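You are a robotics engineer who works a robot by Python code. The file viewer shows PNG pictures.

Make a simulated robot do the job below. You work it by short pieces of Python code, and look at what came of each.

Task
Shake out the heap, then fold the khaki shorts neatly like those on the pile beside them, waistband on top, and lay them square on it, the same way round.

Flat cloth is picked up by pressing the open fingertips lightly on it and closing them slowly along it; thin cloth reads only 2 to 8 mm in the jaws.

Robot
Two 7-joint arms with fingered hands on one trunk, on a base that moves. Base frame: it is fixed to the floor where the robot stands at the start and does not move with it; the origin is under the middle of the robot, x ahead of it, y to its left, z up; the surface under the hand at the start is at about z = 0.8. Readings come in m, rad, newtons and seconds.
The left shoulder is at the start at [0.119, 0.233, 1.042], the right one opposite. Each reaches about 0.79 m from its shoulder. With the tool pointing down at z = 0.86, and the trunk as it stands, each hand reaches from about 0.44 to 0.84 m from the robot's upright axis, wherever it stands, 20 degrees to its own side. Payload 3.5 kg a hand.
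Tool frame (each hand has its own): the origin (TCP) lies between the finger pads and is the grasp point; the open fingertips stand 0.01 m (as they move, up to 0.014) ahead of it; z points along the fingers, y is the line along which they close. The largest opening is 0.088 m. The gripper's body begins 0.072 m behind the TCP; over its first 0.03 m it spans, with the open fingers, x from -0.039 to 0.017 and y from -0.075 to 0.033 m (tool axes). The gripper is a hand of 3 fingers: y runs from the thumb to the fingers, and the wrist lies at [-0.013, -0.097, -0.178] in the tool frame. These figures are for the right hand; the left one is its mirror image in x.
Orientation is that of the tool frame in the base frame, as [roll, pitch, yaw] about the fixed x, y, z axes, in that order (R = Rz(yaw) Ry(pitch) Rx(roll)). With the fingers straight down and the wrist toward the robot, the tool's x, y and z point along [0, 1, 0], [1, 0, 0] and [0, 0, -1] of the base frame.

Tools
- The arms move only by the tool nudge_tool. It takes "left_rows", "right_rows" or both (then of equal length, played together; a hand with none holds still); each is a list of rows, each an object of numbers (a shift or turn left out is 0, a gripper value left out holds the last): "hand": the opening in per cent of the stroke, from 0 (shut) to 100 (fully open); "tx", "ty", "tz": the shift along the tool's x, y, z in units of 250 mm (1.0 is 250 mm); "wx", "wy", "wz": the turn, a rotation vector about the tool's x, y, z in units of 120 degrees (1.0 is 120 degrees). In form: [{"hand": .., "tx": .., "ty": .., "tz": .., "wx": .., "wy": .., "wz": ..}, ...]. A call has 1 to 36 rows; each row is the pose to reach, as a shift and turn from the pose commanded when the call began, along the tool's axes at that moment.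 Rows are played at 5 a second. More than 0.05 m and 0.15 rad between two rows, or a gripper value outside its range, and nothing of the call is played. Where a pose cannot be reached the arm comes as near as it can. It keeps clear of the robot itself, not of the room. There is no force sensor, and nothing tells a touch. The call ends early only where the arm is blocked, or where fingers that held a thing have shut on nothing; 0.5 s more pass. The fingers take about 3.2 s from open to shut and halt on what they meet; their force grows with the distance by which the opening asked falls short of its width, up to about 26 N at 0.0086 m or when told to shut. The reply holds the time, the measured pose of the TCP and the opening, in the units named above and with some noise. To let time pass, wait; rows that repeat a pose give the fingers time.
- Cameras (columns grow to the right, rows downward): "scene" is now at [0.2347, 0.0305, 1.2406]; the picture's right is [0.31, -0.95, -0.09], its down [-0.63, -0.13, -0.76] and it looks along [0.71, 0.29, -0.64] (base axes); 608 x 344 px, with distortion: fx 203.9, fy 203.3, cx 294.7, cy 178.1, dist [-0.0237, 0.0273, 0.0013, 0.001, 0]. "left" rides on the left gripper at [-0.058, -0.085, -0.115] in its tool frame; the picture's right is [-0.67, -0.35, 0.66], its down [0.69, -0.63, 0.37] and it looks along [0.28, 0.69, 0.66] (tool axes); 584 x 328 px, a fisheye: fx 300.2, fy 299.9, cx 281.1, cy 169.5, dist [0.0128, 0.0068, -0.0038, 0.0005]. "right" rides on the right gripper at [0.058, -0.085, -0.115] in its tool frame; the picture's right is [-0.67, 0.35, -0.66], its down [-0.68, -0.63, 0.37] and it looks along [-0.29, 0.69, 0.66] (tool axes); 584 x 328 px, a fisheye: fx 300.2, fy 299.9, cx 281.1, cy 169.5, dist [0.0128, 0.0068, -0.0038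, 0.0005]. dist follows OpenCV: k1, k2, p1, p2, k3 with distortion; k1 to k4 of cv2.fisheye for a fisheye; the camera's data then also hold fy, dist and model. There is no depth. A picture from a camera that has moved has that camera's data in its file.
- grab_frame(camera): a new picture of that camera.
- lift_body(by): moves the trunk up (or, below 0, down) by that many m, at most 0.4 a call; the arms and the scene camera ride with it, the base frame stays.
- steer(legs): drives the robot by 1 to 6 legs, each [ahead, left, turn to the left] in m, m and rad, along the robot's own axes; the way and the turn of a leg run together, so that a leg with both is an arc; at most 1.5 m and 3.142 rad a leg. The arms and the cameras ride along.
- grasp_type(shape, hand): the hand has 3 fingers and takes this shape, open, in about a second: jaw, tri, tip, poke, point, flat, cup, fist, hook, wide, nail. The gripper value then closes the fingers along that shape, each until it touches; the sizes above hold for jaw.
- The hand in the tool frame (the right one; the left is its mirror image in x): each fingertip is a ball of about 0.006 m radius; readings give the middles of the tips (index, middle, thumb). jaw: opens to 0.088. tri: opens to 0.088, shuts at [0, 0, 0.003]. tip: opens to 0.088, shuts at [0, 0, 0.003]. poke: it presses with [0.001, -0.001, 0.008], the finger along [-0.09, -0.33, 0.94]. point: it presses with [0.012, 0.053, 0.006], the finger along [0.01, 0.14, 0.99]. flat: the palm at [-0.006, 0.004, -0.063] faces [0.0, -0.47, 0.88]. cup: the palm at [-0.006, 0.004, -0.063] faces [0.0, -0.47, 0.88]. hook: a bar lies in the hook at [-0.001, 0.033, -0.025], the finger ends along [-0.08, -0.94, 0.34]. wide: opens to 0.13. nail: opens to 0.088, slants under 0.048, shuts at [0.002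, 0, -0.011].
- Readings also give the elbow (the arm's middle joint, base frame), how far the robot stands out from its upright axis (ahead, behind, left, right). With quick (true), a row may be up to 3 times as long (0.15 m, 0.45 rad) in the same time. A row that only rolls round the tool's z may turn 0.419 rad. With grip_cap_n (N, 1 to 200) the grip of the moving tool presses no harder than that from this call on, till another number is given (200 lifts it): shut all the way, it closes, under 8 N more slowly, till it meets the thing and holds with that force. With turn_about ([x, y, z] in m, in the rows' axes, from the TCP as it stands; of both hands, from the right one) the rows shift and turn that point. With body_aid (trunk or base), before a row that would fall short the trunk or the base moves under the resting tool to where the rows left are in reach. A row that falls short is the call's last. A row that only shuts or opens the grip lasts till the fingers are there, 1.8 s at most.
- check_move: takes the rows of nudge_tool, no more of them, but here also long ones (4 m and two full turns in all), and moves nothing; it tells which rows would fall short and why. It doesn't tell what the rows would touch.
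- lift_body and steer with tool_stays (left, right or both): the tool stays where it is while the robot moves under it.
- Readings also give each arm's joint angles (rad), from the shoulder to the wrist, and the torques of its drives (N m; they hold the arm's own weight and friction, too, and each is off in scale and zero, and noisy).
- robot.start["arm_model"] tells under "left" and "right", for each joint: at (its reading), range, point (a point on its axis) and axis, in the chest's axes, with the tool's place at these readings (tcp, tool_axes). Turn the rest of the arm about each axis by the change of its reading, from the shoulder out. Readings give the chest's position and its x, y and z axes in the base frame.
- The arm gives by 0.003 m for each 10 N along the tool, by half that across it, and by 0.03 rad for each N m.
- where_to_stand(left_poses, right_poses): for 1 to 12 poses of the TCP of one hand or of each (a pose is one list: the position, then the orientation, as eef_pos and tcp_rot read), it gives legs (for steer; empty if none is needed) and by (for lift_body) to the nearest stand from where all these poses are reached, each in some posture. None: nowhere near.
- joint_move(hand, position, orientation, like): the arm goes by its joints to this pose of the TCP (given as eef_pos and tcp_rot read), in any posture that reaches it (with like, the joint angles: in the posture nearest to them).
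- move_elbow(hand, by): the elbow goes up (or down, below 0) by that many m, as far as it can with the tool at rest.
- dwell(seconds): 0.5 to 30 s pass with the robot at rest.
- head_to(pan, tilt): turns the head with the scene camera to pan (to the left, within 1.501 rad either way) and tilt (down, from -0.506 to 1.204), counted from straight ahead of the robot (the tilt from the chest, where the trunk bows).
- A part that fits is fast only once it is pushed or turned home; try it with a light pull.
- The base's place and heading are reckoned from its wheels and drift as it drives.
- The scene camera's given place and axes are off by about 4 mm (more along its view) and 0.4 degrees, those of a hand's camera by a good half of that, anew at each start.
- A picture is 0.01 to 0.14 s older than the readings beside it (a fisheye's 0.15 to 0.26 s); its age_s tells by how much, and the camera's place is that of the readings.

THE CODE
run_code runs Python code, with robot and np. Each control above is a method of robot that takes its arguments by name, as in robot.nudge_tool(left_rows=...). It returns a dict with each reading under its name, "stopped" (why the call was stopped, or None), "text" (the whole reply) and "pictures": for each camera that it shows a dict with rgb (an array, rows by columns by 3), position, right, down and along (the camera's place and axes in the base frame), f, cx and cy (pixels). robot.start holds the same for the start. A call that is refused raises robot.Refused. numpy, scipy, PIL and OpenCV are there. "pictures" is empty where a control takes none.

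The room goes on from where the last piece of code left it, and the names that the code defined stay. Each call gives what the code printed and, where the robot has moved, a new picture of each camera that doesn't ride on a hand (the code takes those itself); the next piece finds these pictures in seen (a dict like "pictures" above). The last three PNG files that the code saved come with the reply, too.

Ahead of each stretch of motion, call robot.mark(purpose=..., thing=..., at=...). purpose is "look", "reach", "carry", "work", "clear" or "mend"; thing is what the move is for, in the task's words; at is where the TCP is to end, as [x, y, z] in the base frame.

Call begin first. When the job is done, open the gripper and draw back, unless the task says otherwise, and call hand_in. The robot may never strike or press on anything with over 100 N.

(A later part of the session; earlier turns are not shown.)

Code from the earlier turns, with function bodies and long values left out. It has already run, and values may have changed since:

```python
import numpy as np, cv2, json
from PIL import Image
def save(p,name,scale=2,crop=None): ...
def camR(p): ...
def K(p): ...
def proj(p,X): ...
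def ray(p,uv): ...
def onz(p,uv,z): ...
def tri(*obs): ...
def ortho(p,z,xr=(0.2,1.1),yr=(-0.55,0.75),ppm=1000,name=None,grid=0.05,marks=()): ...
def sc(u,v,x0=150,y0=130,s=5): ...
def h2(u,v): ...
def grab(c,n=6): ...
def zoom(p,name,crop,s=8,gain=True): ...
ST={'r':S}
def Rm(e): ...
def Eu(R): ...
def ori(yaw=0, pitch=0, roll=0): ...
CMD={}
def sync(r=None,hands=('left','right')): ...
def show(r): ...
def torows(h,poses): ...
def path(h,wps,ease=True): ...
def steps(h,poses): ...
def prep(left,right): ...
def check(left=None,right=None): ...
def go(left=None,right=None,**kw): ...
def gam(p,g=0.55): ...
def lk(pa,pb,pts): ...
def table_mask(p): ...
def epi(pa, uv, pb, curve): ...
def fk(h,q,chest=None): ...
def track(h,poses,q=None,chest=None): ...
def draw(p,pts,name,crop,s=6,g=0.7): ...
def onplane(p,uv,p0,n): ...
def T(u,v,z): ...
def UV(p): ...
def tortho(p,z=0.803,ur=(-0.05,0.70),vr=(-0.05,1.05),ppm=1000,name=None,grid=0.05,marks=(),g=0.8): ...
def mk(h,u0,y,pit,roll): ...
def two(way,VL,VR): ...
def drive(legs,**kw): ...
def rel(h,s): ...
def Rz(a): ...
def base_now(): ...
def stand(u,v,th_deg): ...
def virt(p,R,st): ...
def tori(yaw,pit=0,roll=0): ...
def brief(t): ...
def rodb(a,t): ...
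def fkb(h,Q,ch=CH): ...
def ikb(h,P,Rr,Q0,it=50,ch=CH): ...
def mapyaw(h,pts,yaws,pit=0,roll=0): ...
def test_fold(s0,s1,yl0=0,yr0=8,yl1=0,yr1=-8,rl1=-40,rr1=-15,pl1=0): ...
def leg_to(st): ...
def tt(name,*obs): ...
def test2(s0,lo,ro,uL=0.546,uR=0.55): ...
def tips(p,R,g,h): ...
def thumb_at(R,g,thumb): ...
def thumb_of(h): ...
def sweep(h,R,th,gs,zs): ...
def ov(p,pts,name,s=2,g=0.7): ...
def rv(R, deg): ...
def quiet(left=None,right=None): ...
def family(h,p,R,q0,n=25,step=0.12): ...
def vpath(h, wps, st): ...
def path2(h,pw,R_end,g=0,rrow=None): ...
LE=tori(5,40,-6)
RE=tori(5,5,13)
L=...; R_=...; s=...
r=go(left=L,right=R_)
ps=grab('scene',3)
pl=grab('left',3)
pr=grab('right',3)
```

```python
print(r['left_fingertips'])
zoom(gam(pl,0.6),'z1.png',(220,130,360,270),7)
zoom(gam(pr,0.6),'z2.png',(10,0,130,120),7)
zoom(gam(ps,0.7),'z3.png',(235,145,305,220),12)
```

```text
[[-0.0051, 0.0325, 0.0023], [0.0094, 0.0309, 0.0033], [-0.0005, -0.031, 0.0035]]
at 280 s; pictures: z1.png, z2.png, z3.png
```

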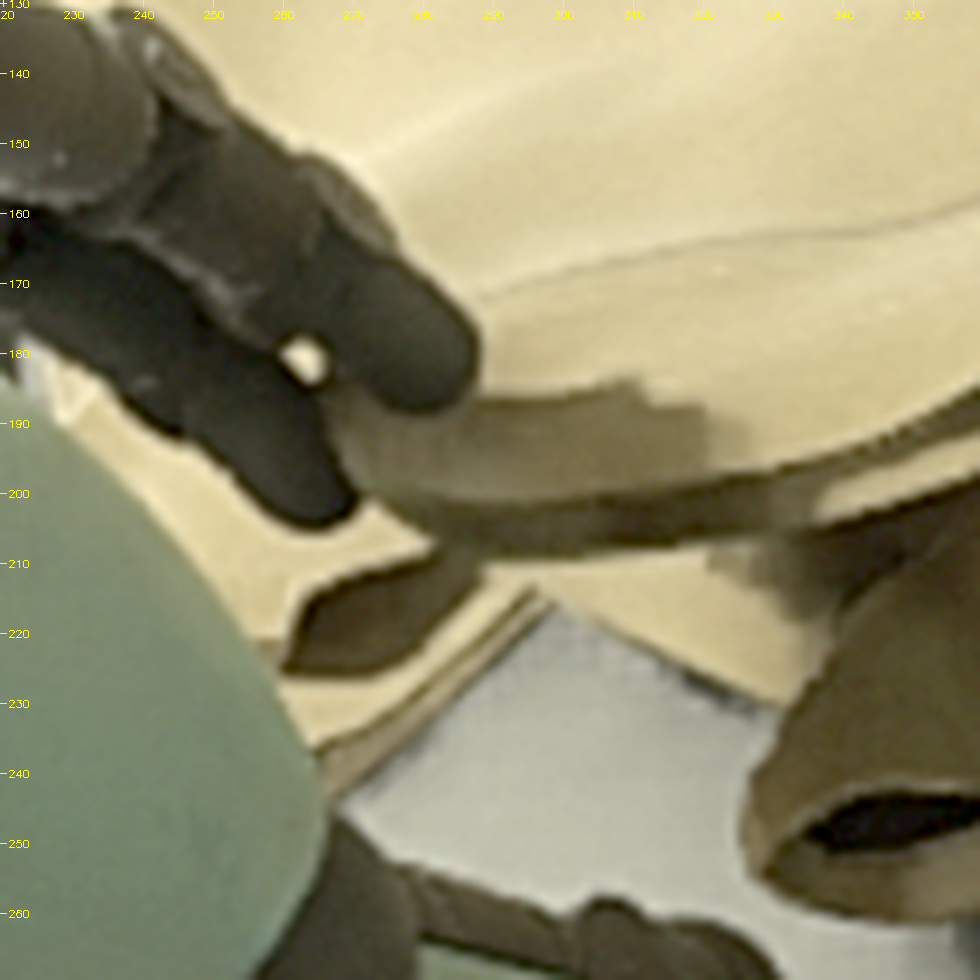

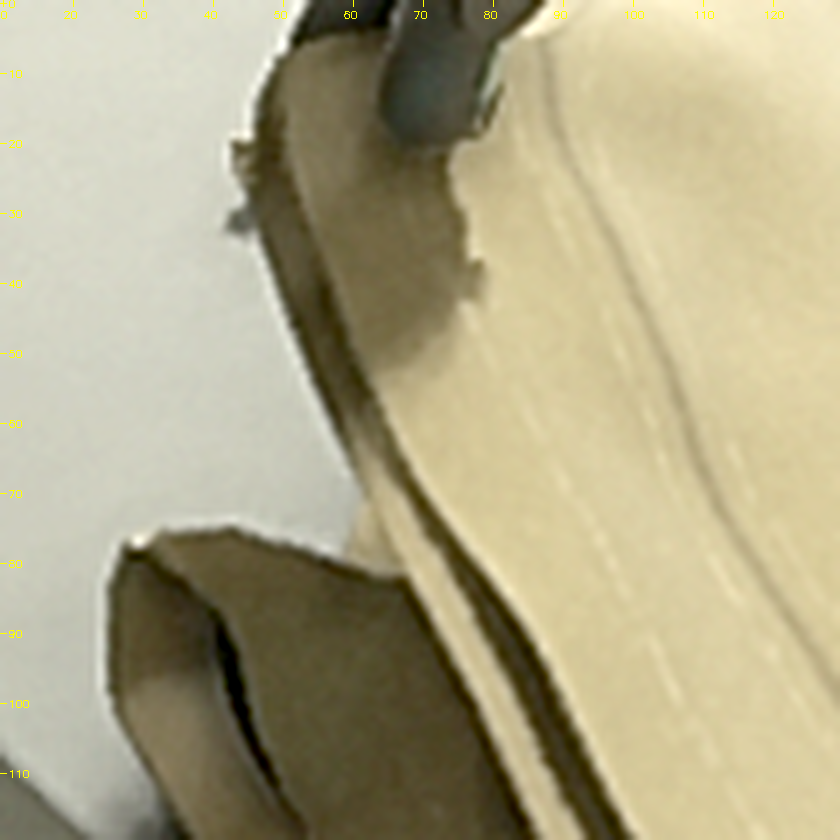

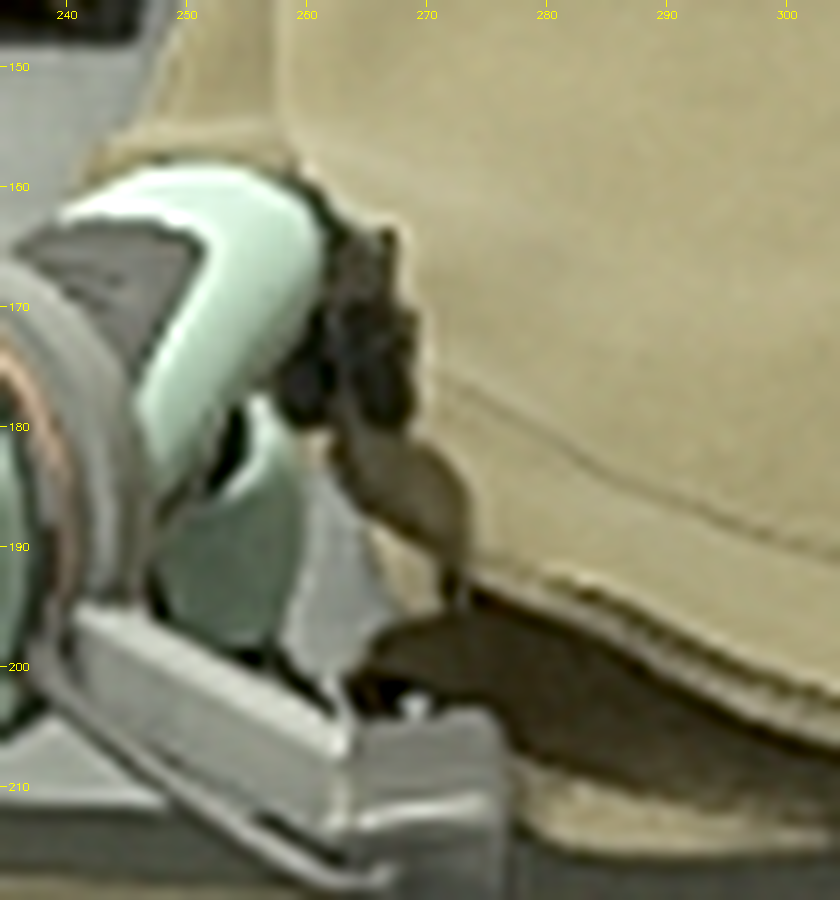

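```python
tt('outer loop end top',(pl,h2(1050,167)),(pr,h2(443,462)))
tt('bottom half corner',(pl,h2(655,495)),(pr,h2(58,155)))
tt('fold R',(ps,(343.5,135)),(pr,h2(638,172)))
tt('band seam R',(pl,h2(978,138)),(pr,h2(482,388)))
tortho(ps,z=0.818,ur=(-0.05,0.55),vr=(0.25,1.0),ppm=1300,name='o1.png')
tortho(pr,z=0.818,ur=(-0.05,0.35),vr=(0.25,0.70),ppm=2000,name='o2.png')
tortho(pl,z=0.818,ur=(-0.05,0.35),vr=(0.25,0.70),ppm=2000,name='o3.png')
```

```text
outer loop end top [0.031 0.363] 0.8206 [1.4, 1.4]
bottom half corner [0.029 0.538] 0.8331 [2.4, 2.2]
fold R [0.273 0.344] 0.8165 [0.0, 0.0]
band seam R [0.069 0.363] 0.8161 [0.4, 0.4]
at 280 s; pictures: o1.png, o2.png, o3.png
```

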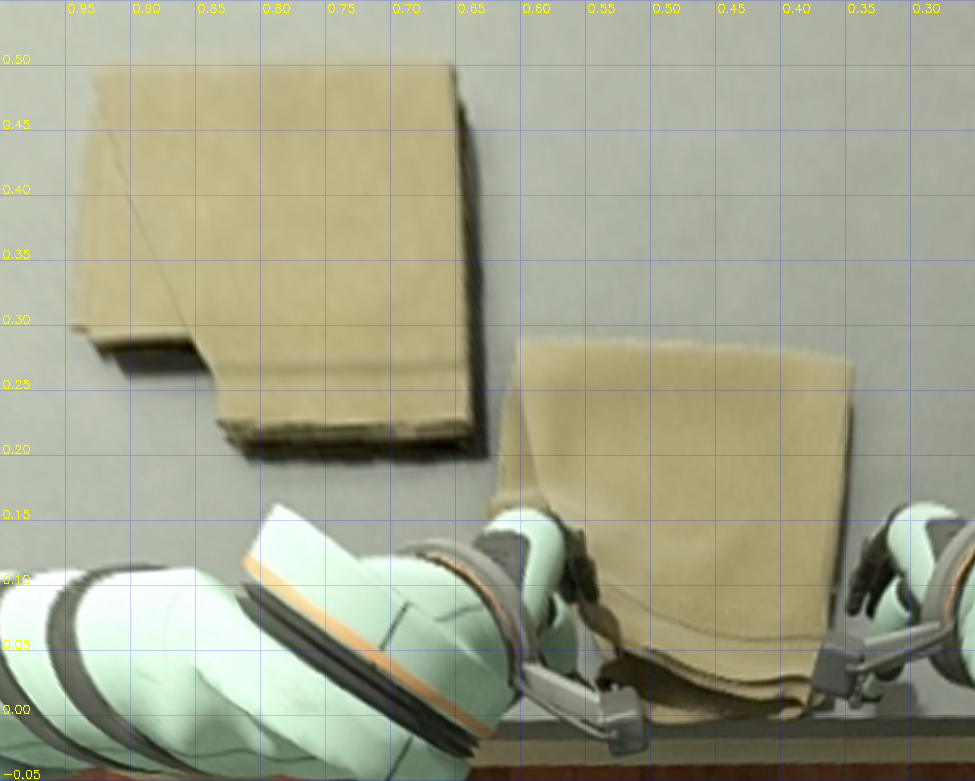

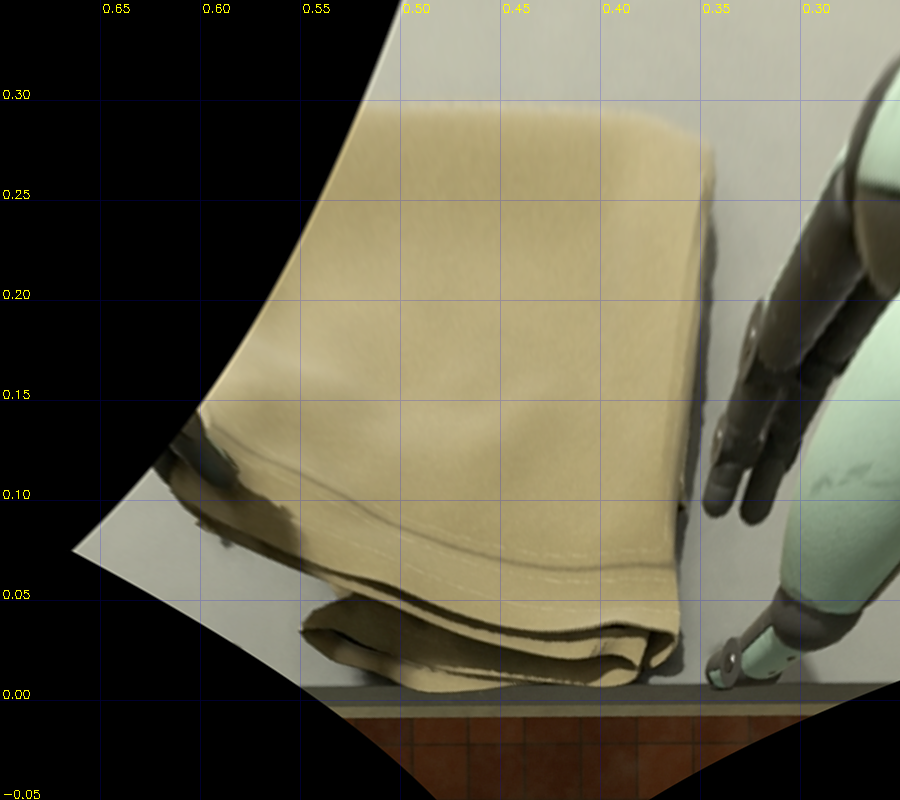

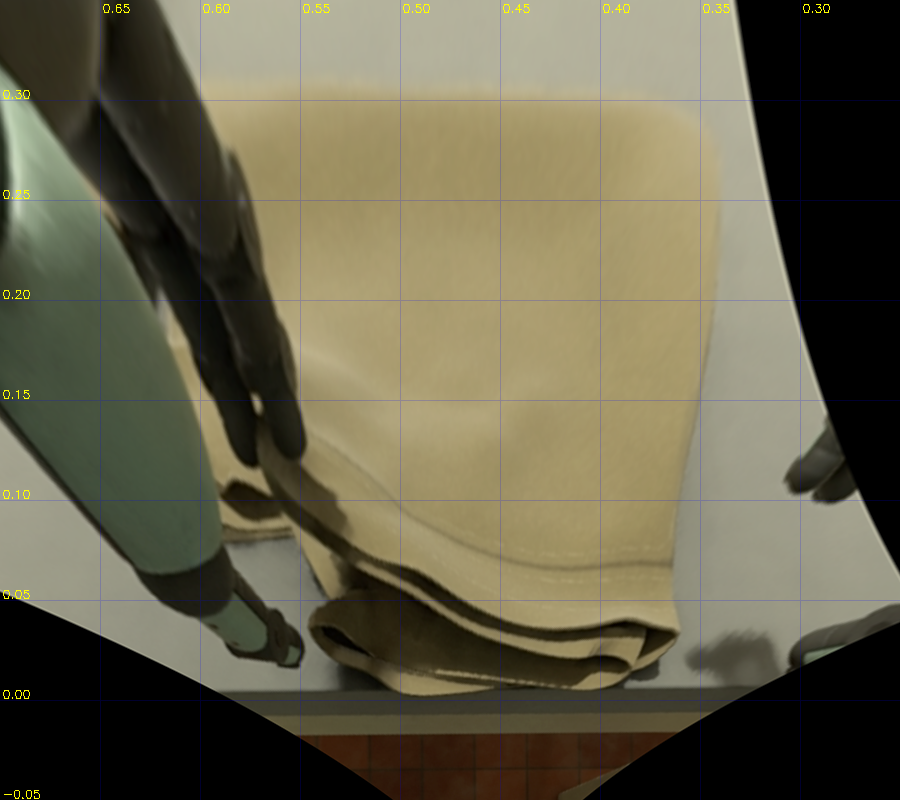

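```python
robot.mark(purpose='mend',thing='waistband corner caught between the fingers',at=[float(x) for x in T(0.004,0.533,0.836)])
L=path('left',[(6,T(0.004,0.533,0.836),tori(0,-4,-6),55)])
s=quiet(L,None); print(s)
if s=='OK':
    r=go(left=L)
    pl=grab('left',2); save(gam(pl,0.7),'l0.png',2)
    r=robot.grasp_type(shape='tip',hand='left'); ST['r']=r; print(r['left_fingertips'],r['left_gripper_width'],r['stopped'])
    ps=grab('scene',3); pl=grab('left',3); pr=grab('right',3); save(gam(pl,0.7),'l.png',2); save(gam(pr,0.7),'r.png',2)
```

```text
OK
t 281.7 stopped None
left [0.3423, 0.195, 0.8359] w 0.0489 q [1.306, 0.97, -0.93, 2.417, 1.581, -2.105, 2.307] elb [0.203, 0.491, 0.966] err [-0.0012 -0.0001 -0.0001] 0.002
right [0.3845, 0.0183, 0.8747] w 0.0473 q [1.878, 1.119, -1.442, 2.421, -2.663, 1.66, -1.689] elb [0.337, -0.313, 1.105] err [-0.0008  0.0001 -0.0003] 0.004
[[0.0004, 0.0498, 0.0022], [0.0085, -0.0028, -0.0363], [0.0001, -0.0506, 0.0012]] 0.0827 None
at 283 s; pictures: scene, l0.png, l.png, r.png
```

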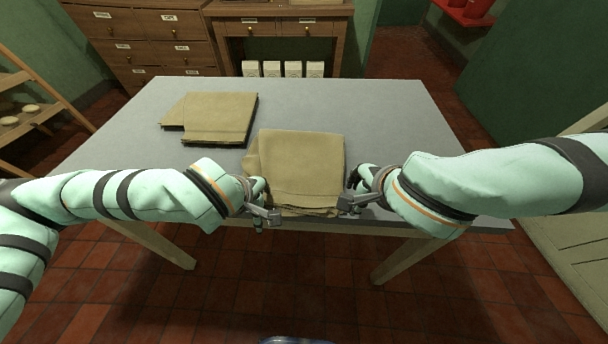

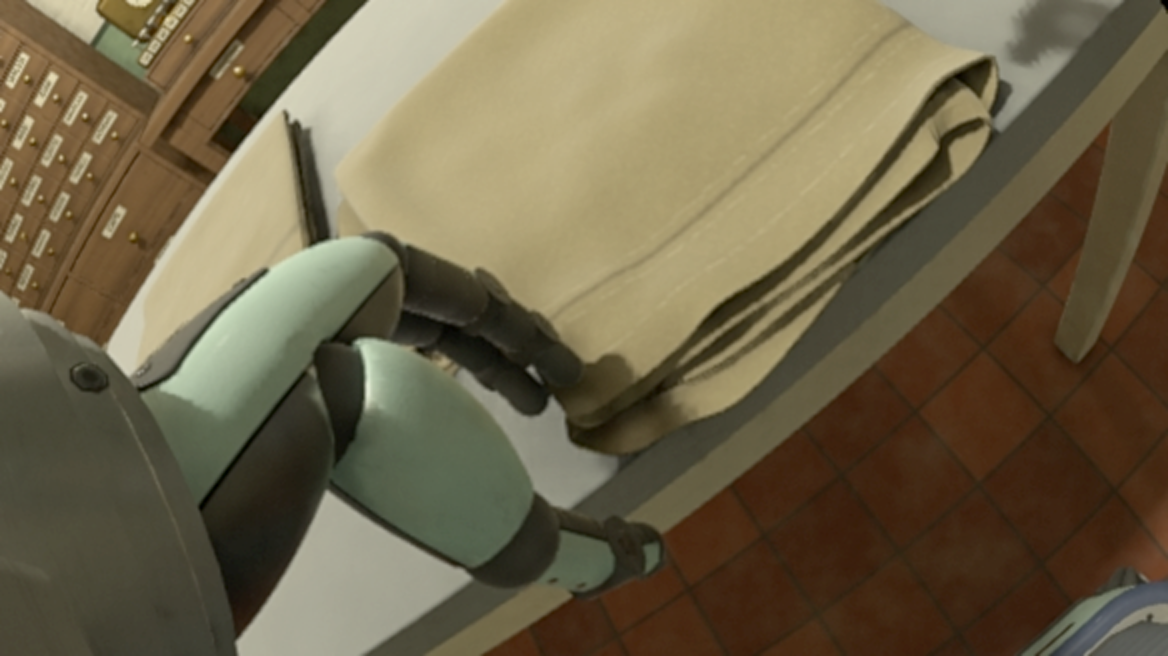

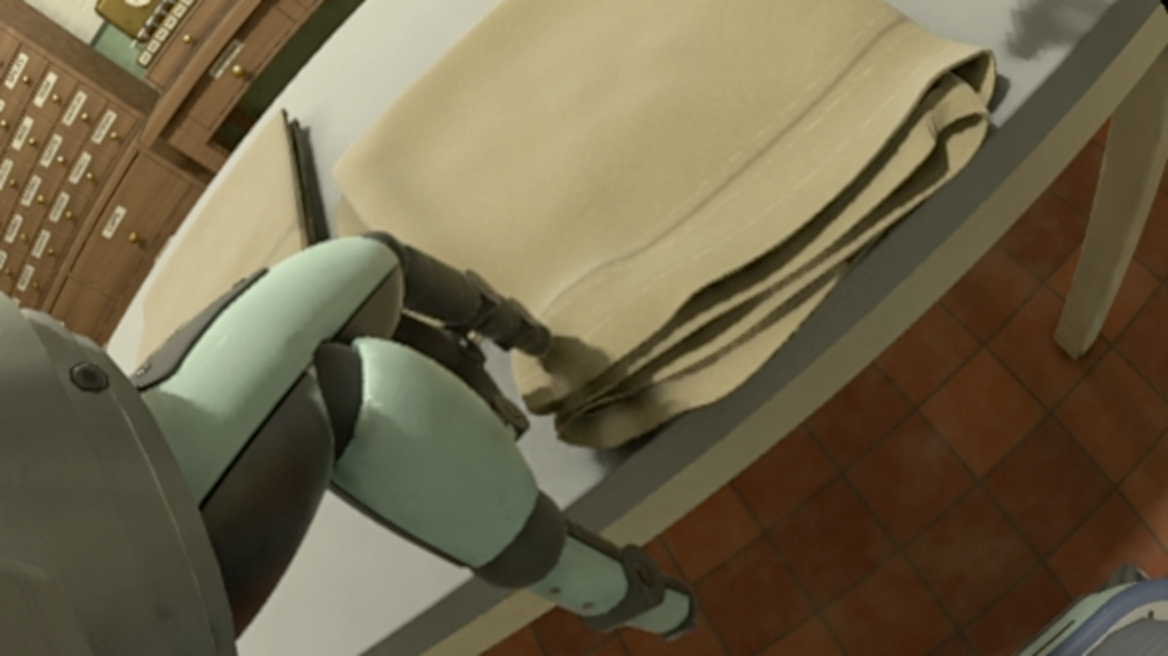

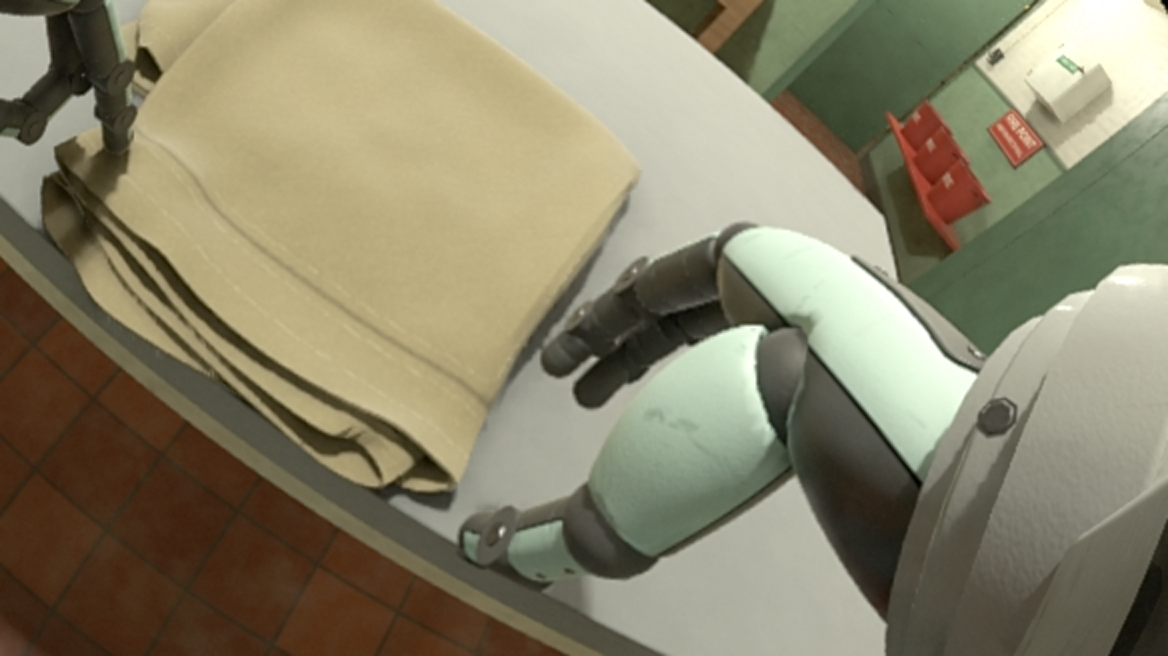

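```python
CMD['left'][2]=100
robot.mark(purpose='reach',thing='folded khaki shorts, at the cross fold',at=[float(x) for x in T(0.268,0.56,0.875)])
LG=tori(0,-8,-6); RG=tori(-3,-8,6)
L=path('left',[(4,T(0.03,0.538,0.89),tori(0,-4,-6),100)])
print(quiet(L,None))
La=L+[(T(0.268,0.56,0.875),LG,75),(T(0.268,0.56,0.811),LG,75),(T(0.24,0.56,0.814),tori(0,-18,-6),0)]
Ra=[tuple(CMD['right'])]*4+[(T(0.262,0.385,0.875),RG,75),(T(0.262,0.385,0.811),RG,75),(T(0.234,0.385,0.814),tori(-3,-18,6),0)]
s=quiet(La,Ra); print(s)
```

```text
OK
OK
at 283 s; pictures: scene
```

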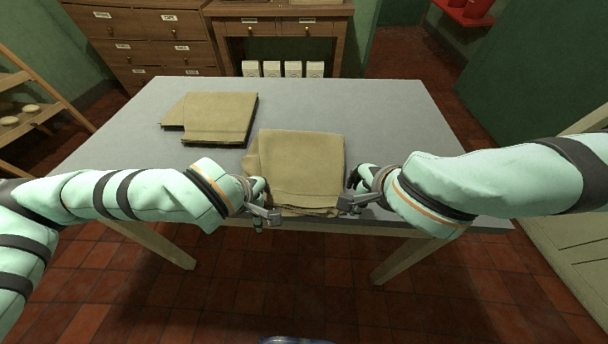

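```python
L=path('left',[(4,T(0.03,0.538,0.885),tori(0,-4,-6),100)])
r=go(left=L)
r=robot.grasp_type(shape='jaw',hand='left'); ST['r']=r; print(r['left_fingertips'])
L=path('left',[(6,T(0.16,0.555,0.90),None,85),(11,T(0.262,0.56,0.885),LG,75)])
R_=path('right',[(6,T(0.15,0.372,0.90),None,68),(11,T(0.256,0.385,0.885),RG,75)])
s=quiet(L,R_); print(s)
if s=='OK':
    r=go(left=L,right=R_)
    ps=grab('scene',4); pl=grab('left',4); pr=grab('right',4); save(gam(pl,0.7),'l.png',2); save(gam(pr,0.7),'r.png',2)
    zoom(gam(ps,0.8),'s.png',(160,60,420,230),4)
```

```text
t 283.9 stopped None
left [0.3675, 0.2039, 0.8849] w 0.0827 q [1.426, 1.018, -0.859, 2.33, 1.737, -2.084, 2.224] elb [0.21, 0.493, 1.003] err [-0.001   0.0002 -0.0001] 0.002
right [0.3845, 0.0182, 0.8746] w 0.0473 q [1.878, 1.119, -1.442, 2.421, -2.663, 1.66, -1.689] elb [0.337, -0.313, 1.105] err [-0.0008 -0.     -0.0004] 0.004
[[-0.0056, 0.0493, 0.0024], [0.0082, 0.0452, 0.0027], [-0.0003, -0.0508, 0.0011]]
OK
t 288.1 stopped None
left [0.5944, 0.259, 0.8853] w 0.0663 q [1.529, 0.658, -0.696, 1.213, 1.473, -1.777, 1.281] elb [0.27, 0.404, 0.988] err [-0.0005  0.0002  0.0003] 0.005
right [0.6136, 0.085, 0.8855] w 0.065 q [1.92, 0.679, -1.429, 1.169, -2.178, 1.386, -2.456] elb [0.371, -0.187, 1.085] err [-0.0005  0.0003  0.0005] 0.005
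at 288 s; pictures: scene, l.png, r.png, s.png
```

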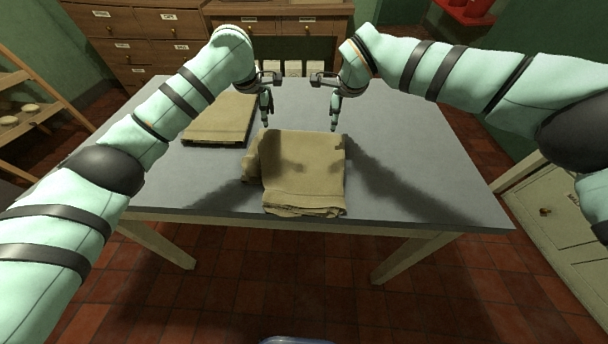

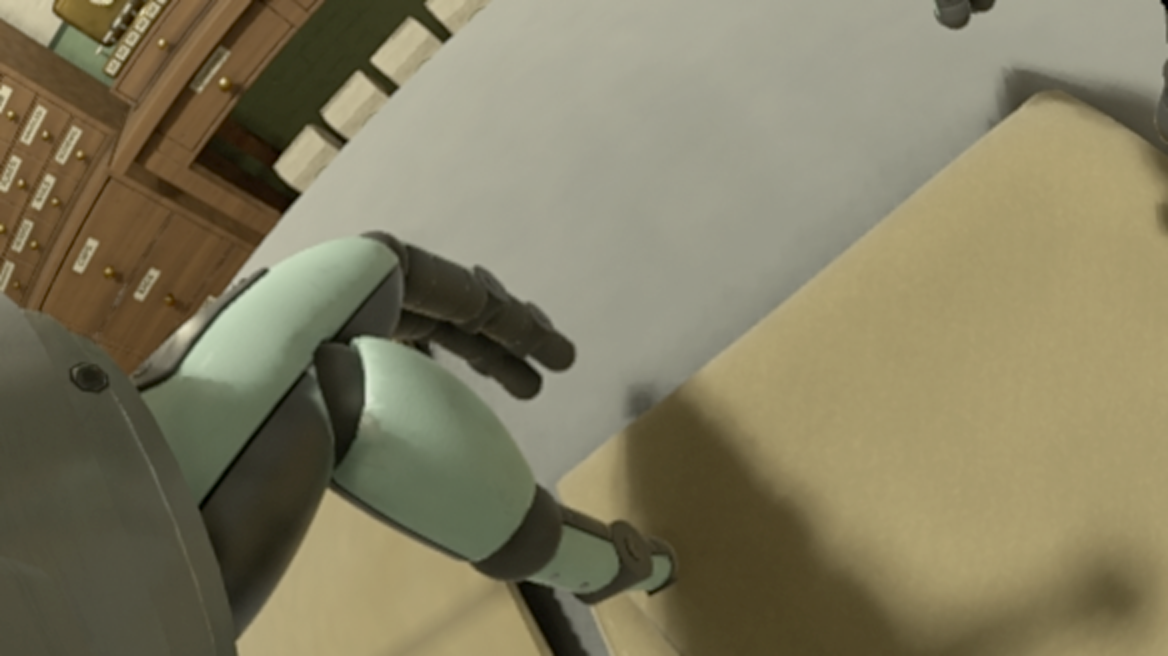

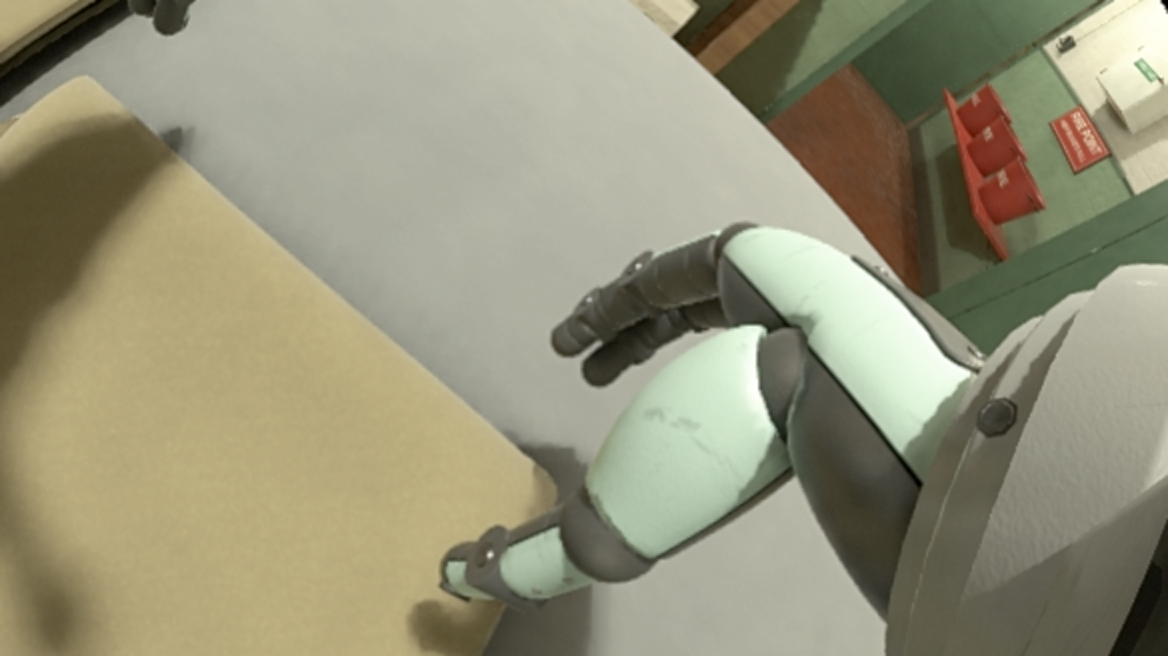

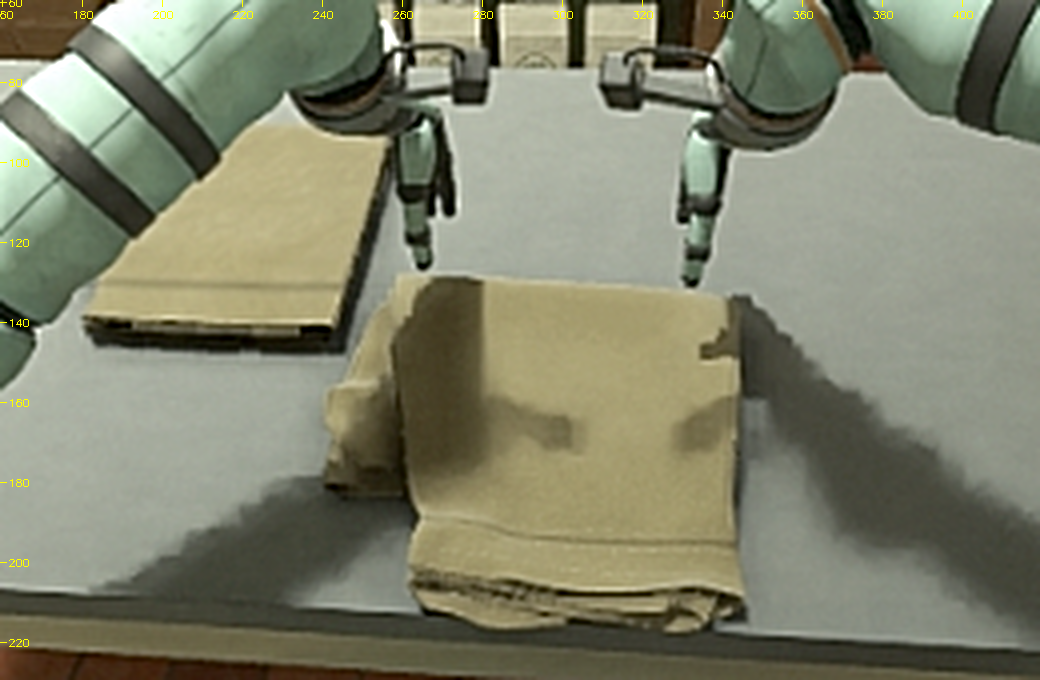

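```python
tt('fold L',(ps,(259.2,128.8)),(pr,h2(85,78)),(pl,h2(558,485)))
tt('fold R',(ps,(343.5,135)),(pr,h2(552,478)),(pl,h2(1048,90)))
tortho(ps,z=0.820,ur=(-0.05,0.55),vr=(0.25,1.0),ppm=1300,name='o1.png')
a=tortho(pr,z=0.820,ur=(0.15,0.40),vr=(0.30,0.70),ppm=2400,grid=0.02)
b=tortho(pl,z=0.820,ur=(0.15,0.40),vr=(0.30,0.70),ppm=2400,grid=0.02)
Image.fromarray(a).save('o2.png'); Image.fromarray(b).save('o3.png')
PS_pack=ps
```

```text
fold L [0.296 0.606] 0.8085 [0.3, 0.9, 1.3]
fold R [0.287 0.342] 0.806 [0.6, 3.4, 2.9]
at 288 s; pictures: o1.png, o2.png, o3.png
```

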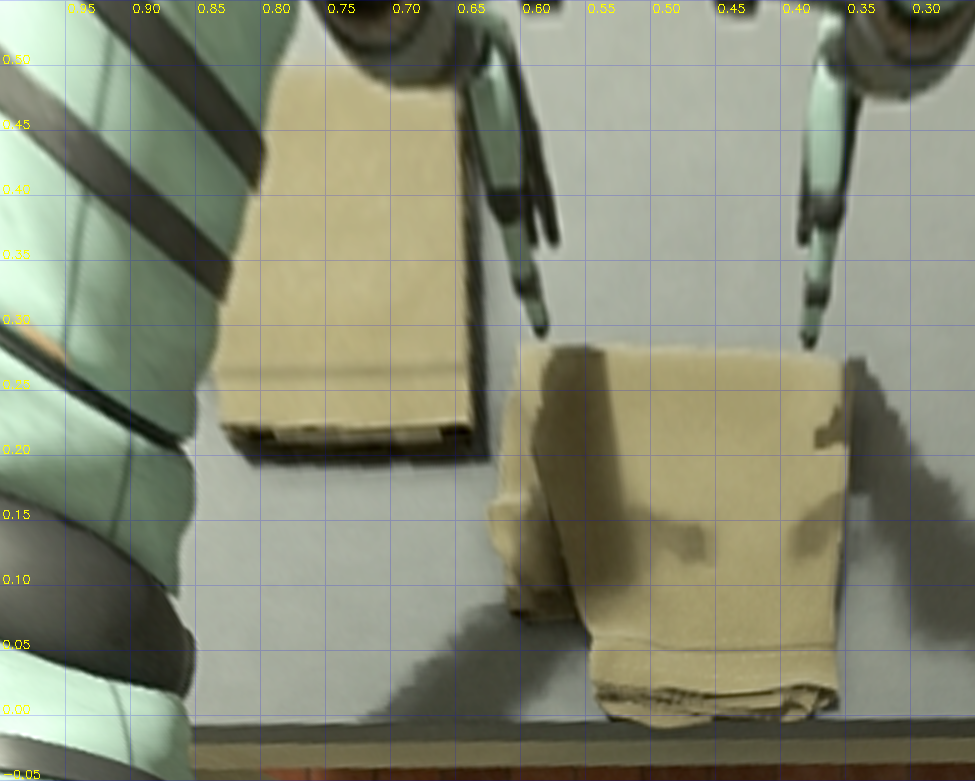

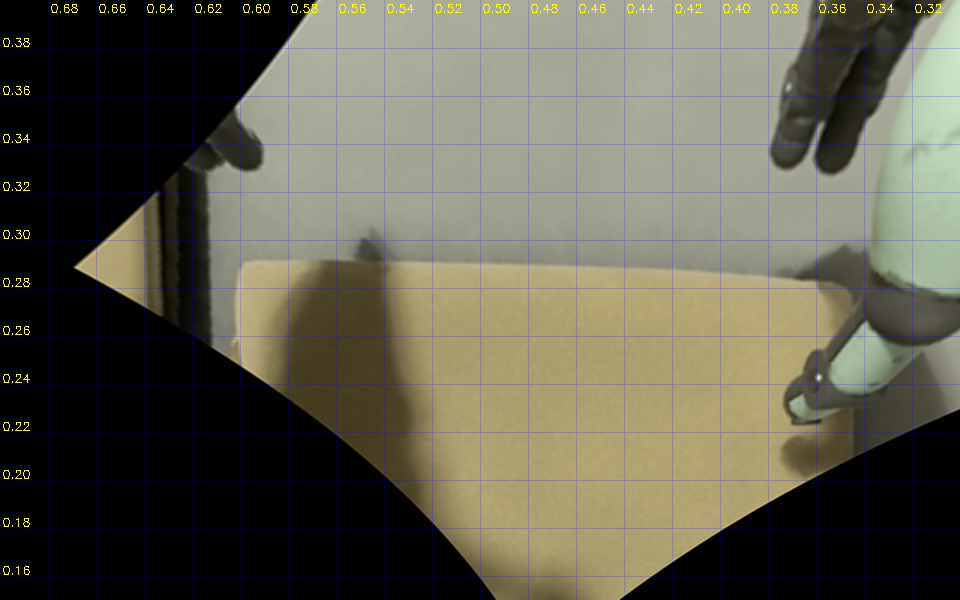

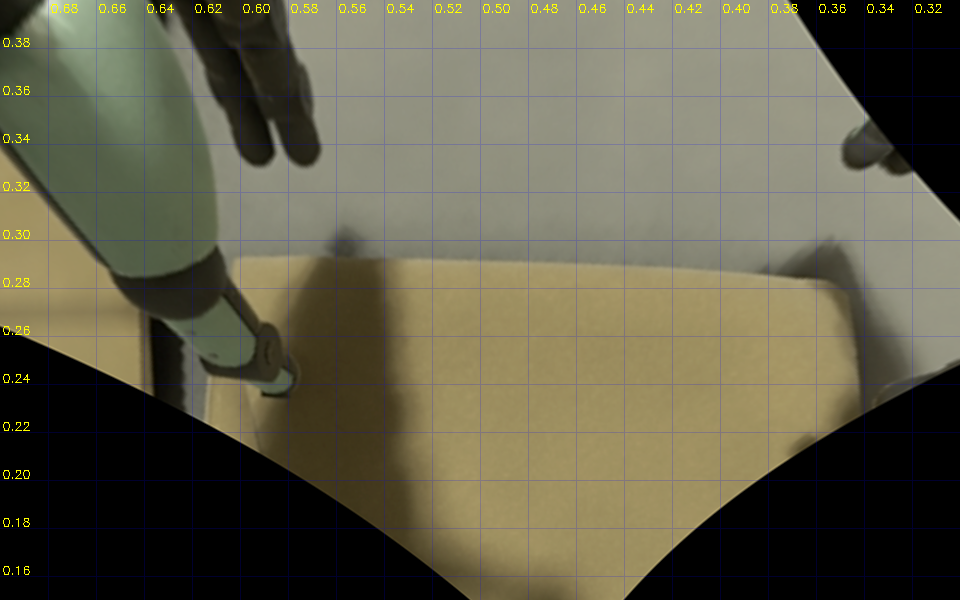

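```python
def pose_thumb(thumb,R,g): return (thumb_at(R,g,thumb),R,g)
TH_L=T(0.245,0.563,0.8165); TH_R=T(0.238,0.391,0.8165)
LG=tori(-2,-8,-6); RG=tori(-2,-8,6)
pL=pose_thumb(TH_L,LG,63); pR=pose_thumb(TH_R,RG,63)
print(tips(*pL,'left'),tips(*pR,'right'))
robot.mark(purpose='reach',thing='folded khaki shorts, at the cross fold',at=[float(x) for x in pL[0]])
up=np.array([0,0,0.028])
L=path('left',[(4,pL[0]+up,LG,63),(9,pL[0],LG,63)]); R_=path('right',[(4,pR[0]+up,RG,63),(9,pR[0],RG,63)])
s=quiet(L,R_); print(s)
if s=='OK':
    r=go(left=L,right=R_,grip_cap_n=14)
    print(r['left_fingertips'],r['right_fingertips'])
    ps=grab('scene',3); pl=grab('left',3); pr=grab('right',3); save(gam(pl,0.7),'l.png',2); save(gam(pr,0.7),'r.png',2)
    zoom(gam(ps,0.8),'s.png',(160,60,420,230),4)
```

```text
[[0.3112 0.5556 0.8067]
 [0.3114 0.5694 0.8042]
 [0.245  0.563  0.8165]] [[0.3046 0.3938 0.8067]
 [0.3038 0.38   0.8042]
 [0.238  0.391  0.8165]]
OK
t 290.4 stopped None
left [0.6104, 0.2631, 0.8156] w 0.0564 q [1.449, 0.588, -0.716, 1.08, 1.335, -1.564, 1.093] elb [0.268, 0.392, 0.957] err [-0.0005  0.      0.0028] 0.005
right [0.628, 0.0922, 0.8147] w 0.0554 q [1.805, 0.581, -1.443, 1.038, -2.203, 1.239, -2.442] elb [0.374, -0.168, 1.042] err [-0.0006  0.0006  0.0019] 0.008
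[[-0.0055, 0.0332, 0.003], [0.0089, 0.0339, 0.003], [0.0005, -0.034, 0.0031]] [[0.0046, 0.0339, 0.0029], [-0.0094, 0.0341, 0.0028], [0.0002, -0.034, 0.002]]
at 290 s; pictures: scene, l.png, r.png, s.png
```

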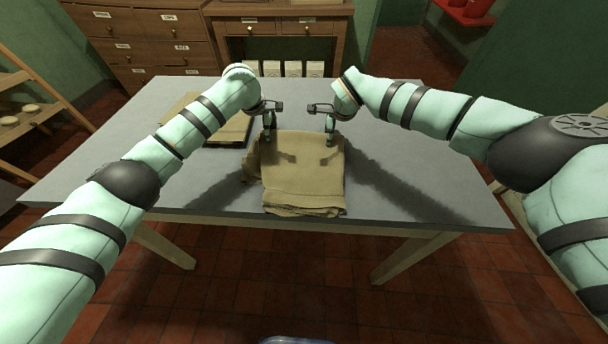

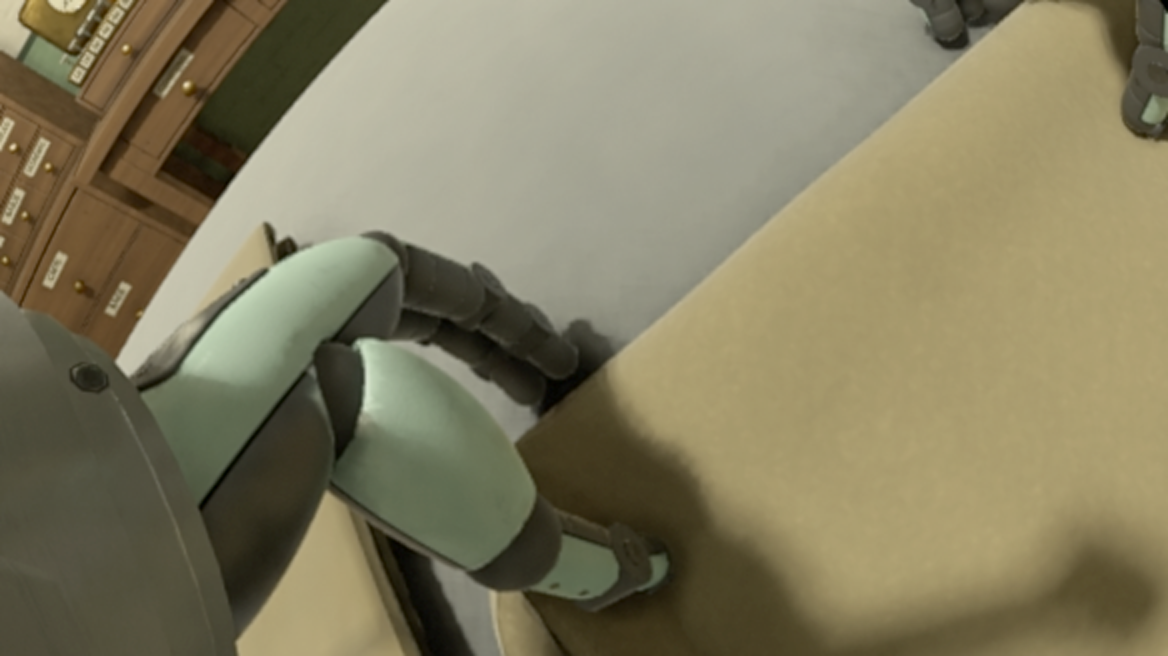

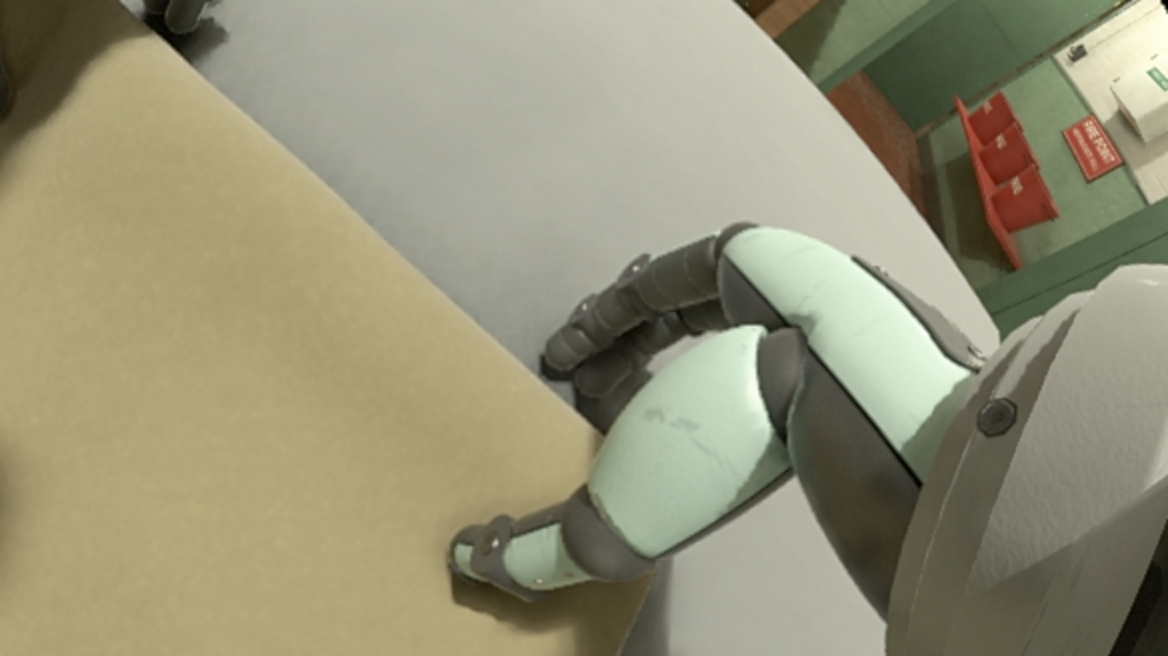

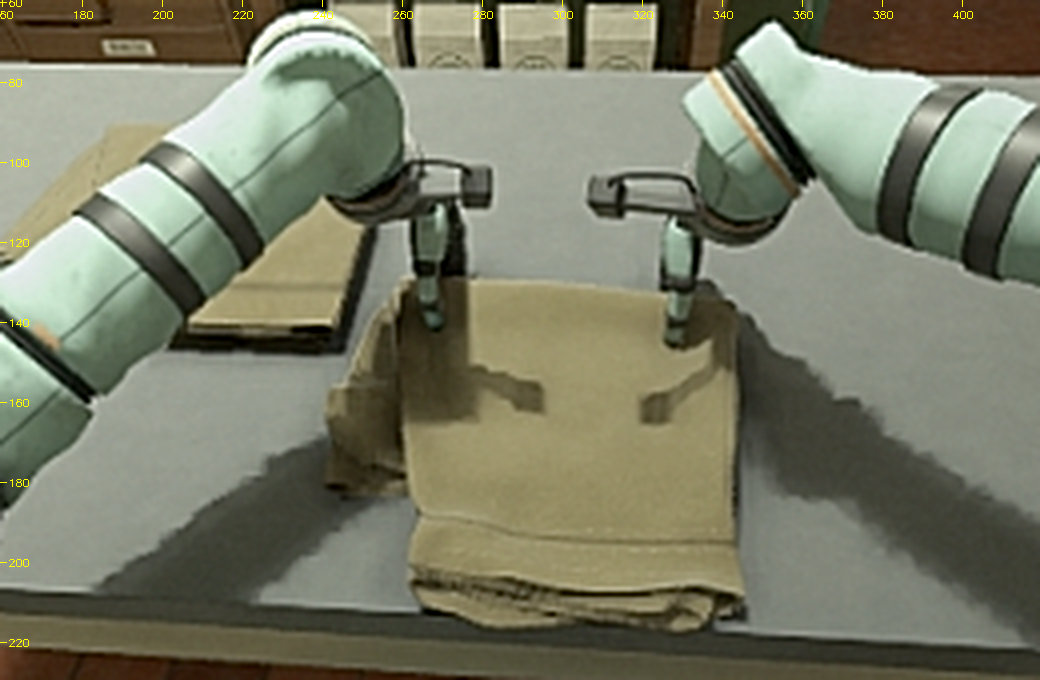

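```python
def scoop(h,th,gs,pits,roll,lead=4):
    out=[]
    for g,pt in zip(gs,pits):
        R=tori(-2,pt,roll); out.append((thumb_at(R,max(g-lead,gs[-1]),th),R,g))
    return out
gs=[59,54,49,44,39,34,30,30]; pits=[-8.5,-9.2,-10,-11,-12,-13.3,-14.5,-14.5]
TH_L2=TH_L+[0,0,0.0008]; TH_R2=TH_R+[0,0,0.0005]
L=scoop('left',TH_L2,gs,pits,-5); R_=scoop('right',TH_R2,gs,pits,5)
for k in (0,3,7): print(tips(*L[k],'left').ravel(),tips(*R_[k],'right').ravel())
s=quiet(L,R_); print(s)
if s=='OK':
    r=go(left=L,right=R_)
    print(r['left_fingertips'],r['right_fingertips'])
    ps=grab('scene',3); pl=grab('left',3); pr=grab('right',3); save(gam(pl,0.7),'l.png',2); save(gam(pr,0.7),'r.png',2)
    zoom(gam(ps,0.8),'s.png',(160,60,420,230),4)
```

```text
[0.306  0.5558 0.8076 0.3062 0.5697 0.8054 0.2433 0.5631 0.8176] [0.2994 0.3939 0.8073 0.2986 0.3801 0.8051 0.2363 0.3911 0.8173]
[0.2929 0.5563 0.8074 0.293  0.5701 0.8052 0.2433 0.5631 0.8176] [0.2863 0.3944 0.8071 0.2854 0.3805 0.8049 0.2363 0.3911 0.8173]
[0.2822 0.5566 0.807  0.2822 0.5705 0.8049 0.245  0.563  0.8173] [0.2756 0.3948 0.8067 0.2745 0.3809 0.8046 0.238  0.391  0.817 ]
OK
t 292.5 stopped None
left [0.5965, 0.2617, 0.8145] w 0.0221 q [1.484, 0.569, -0.714, 1.021, 1.447, -1.696, 1.112] elb [0.274, 0.384, 0.964] err [-0.0001  0.0002  0.0011] 0.005
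right [0.6141, 0.0906, 0.8142] w 0.0237 q [1.826, 0.555, -1.449, 0.974, -2.105, 1.34, -2.564] elb [0.373, -0.158, 1.045] err [-0.0003  0.0005  0.0011] 0.002
[[-0.0043, 0.0142, 0.0024], [0.0095, 0.0179, 0.003], [-0.0007, -0.0105, 0.001]] [[0.0042, 0.0169, 0.0027], [-0.0086, 0.0189, 0.0035], [0.0004, -0.0173, 0.0022]]
at 297 s; pictures: scene, l.png, r.png, s.png
```

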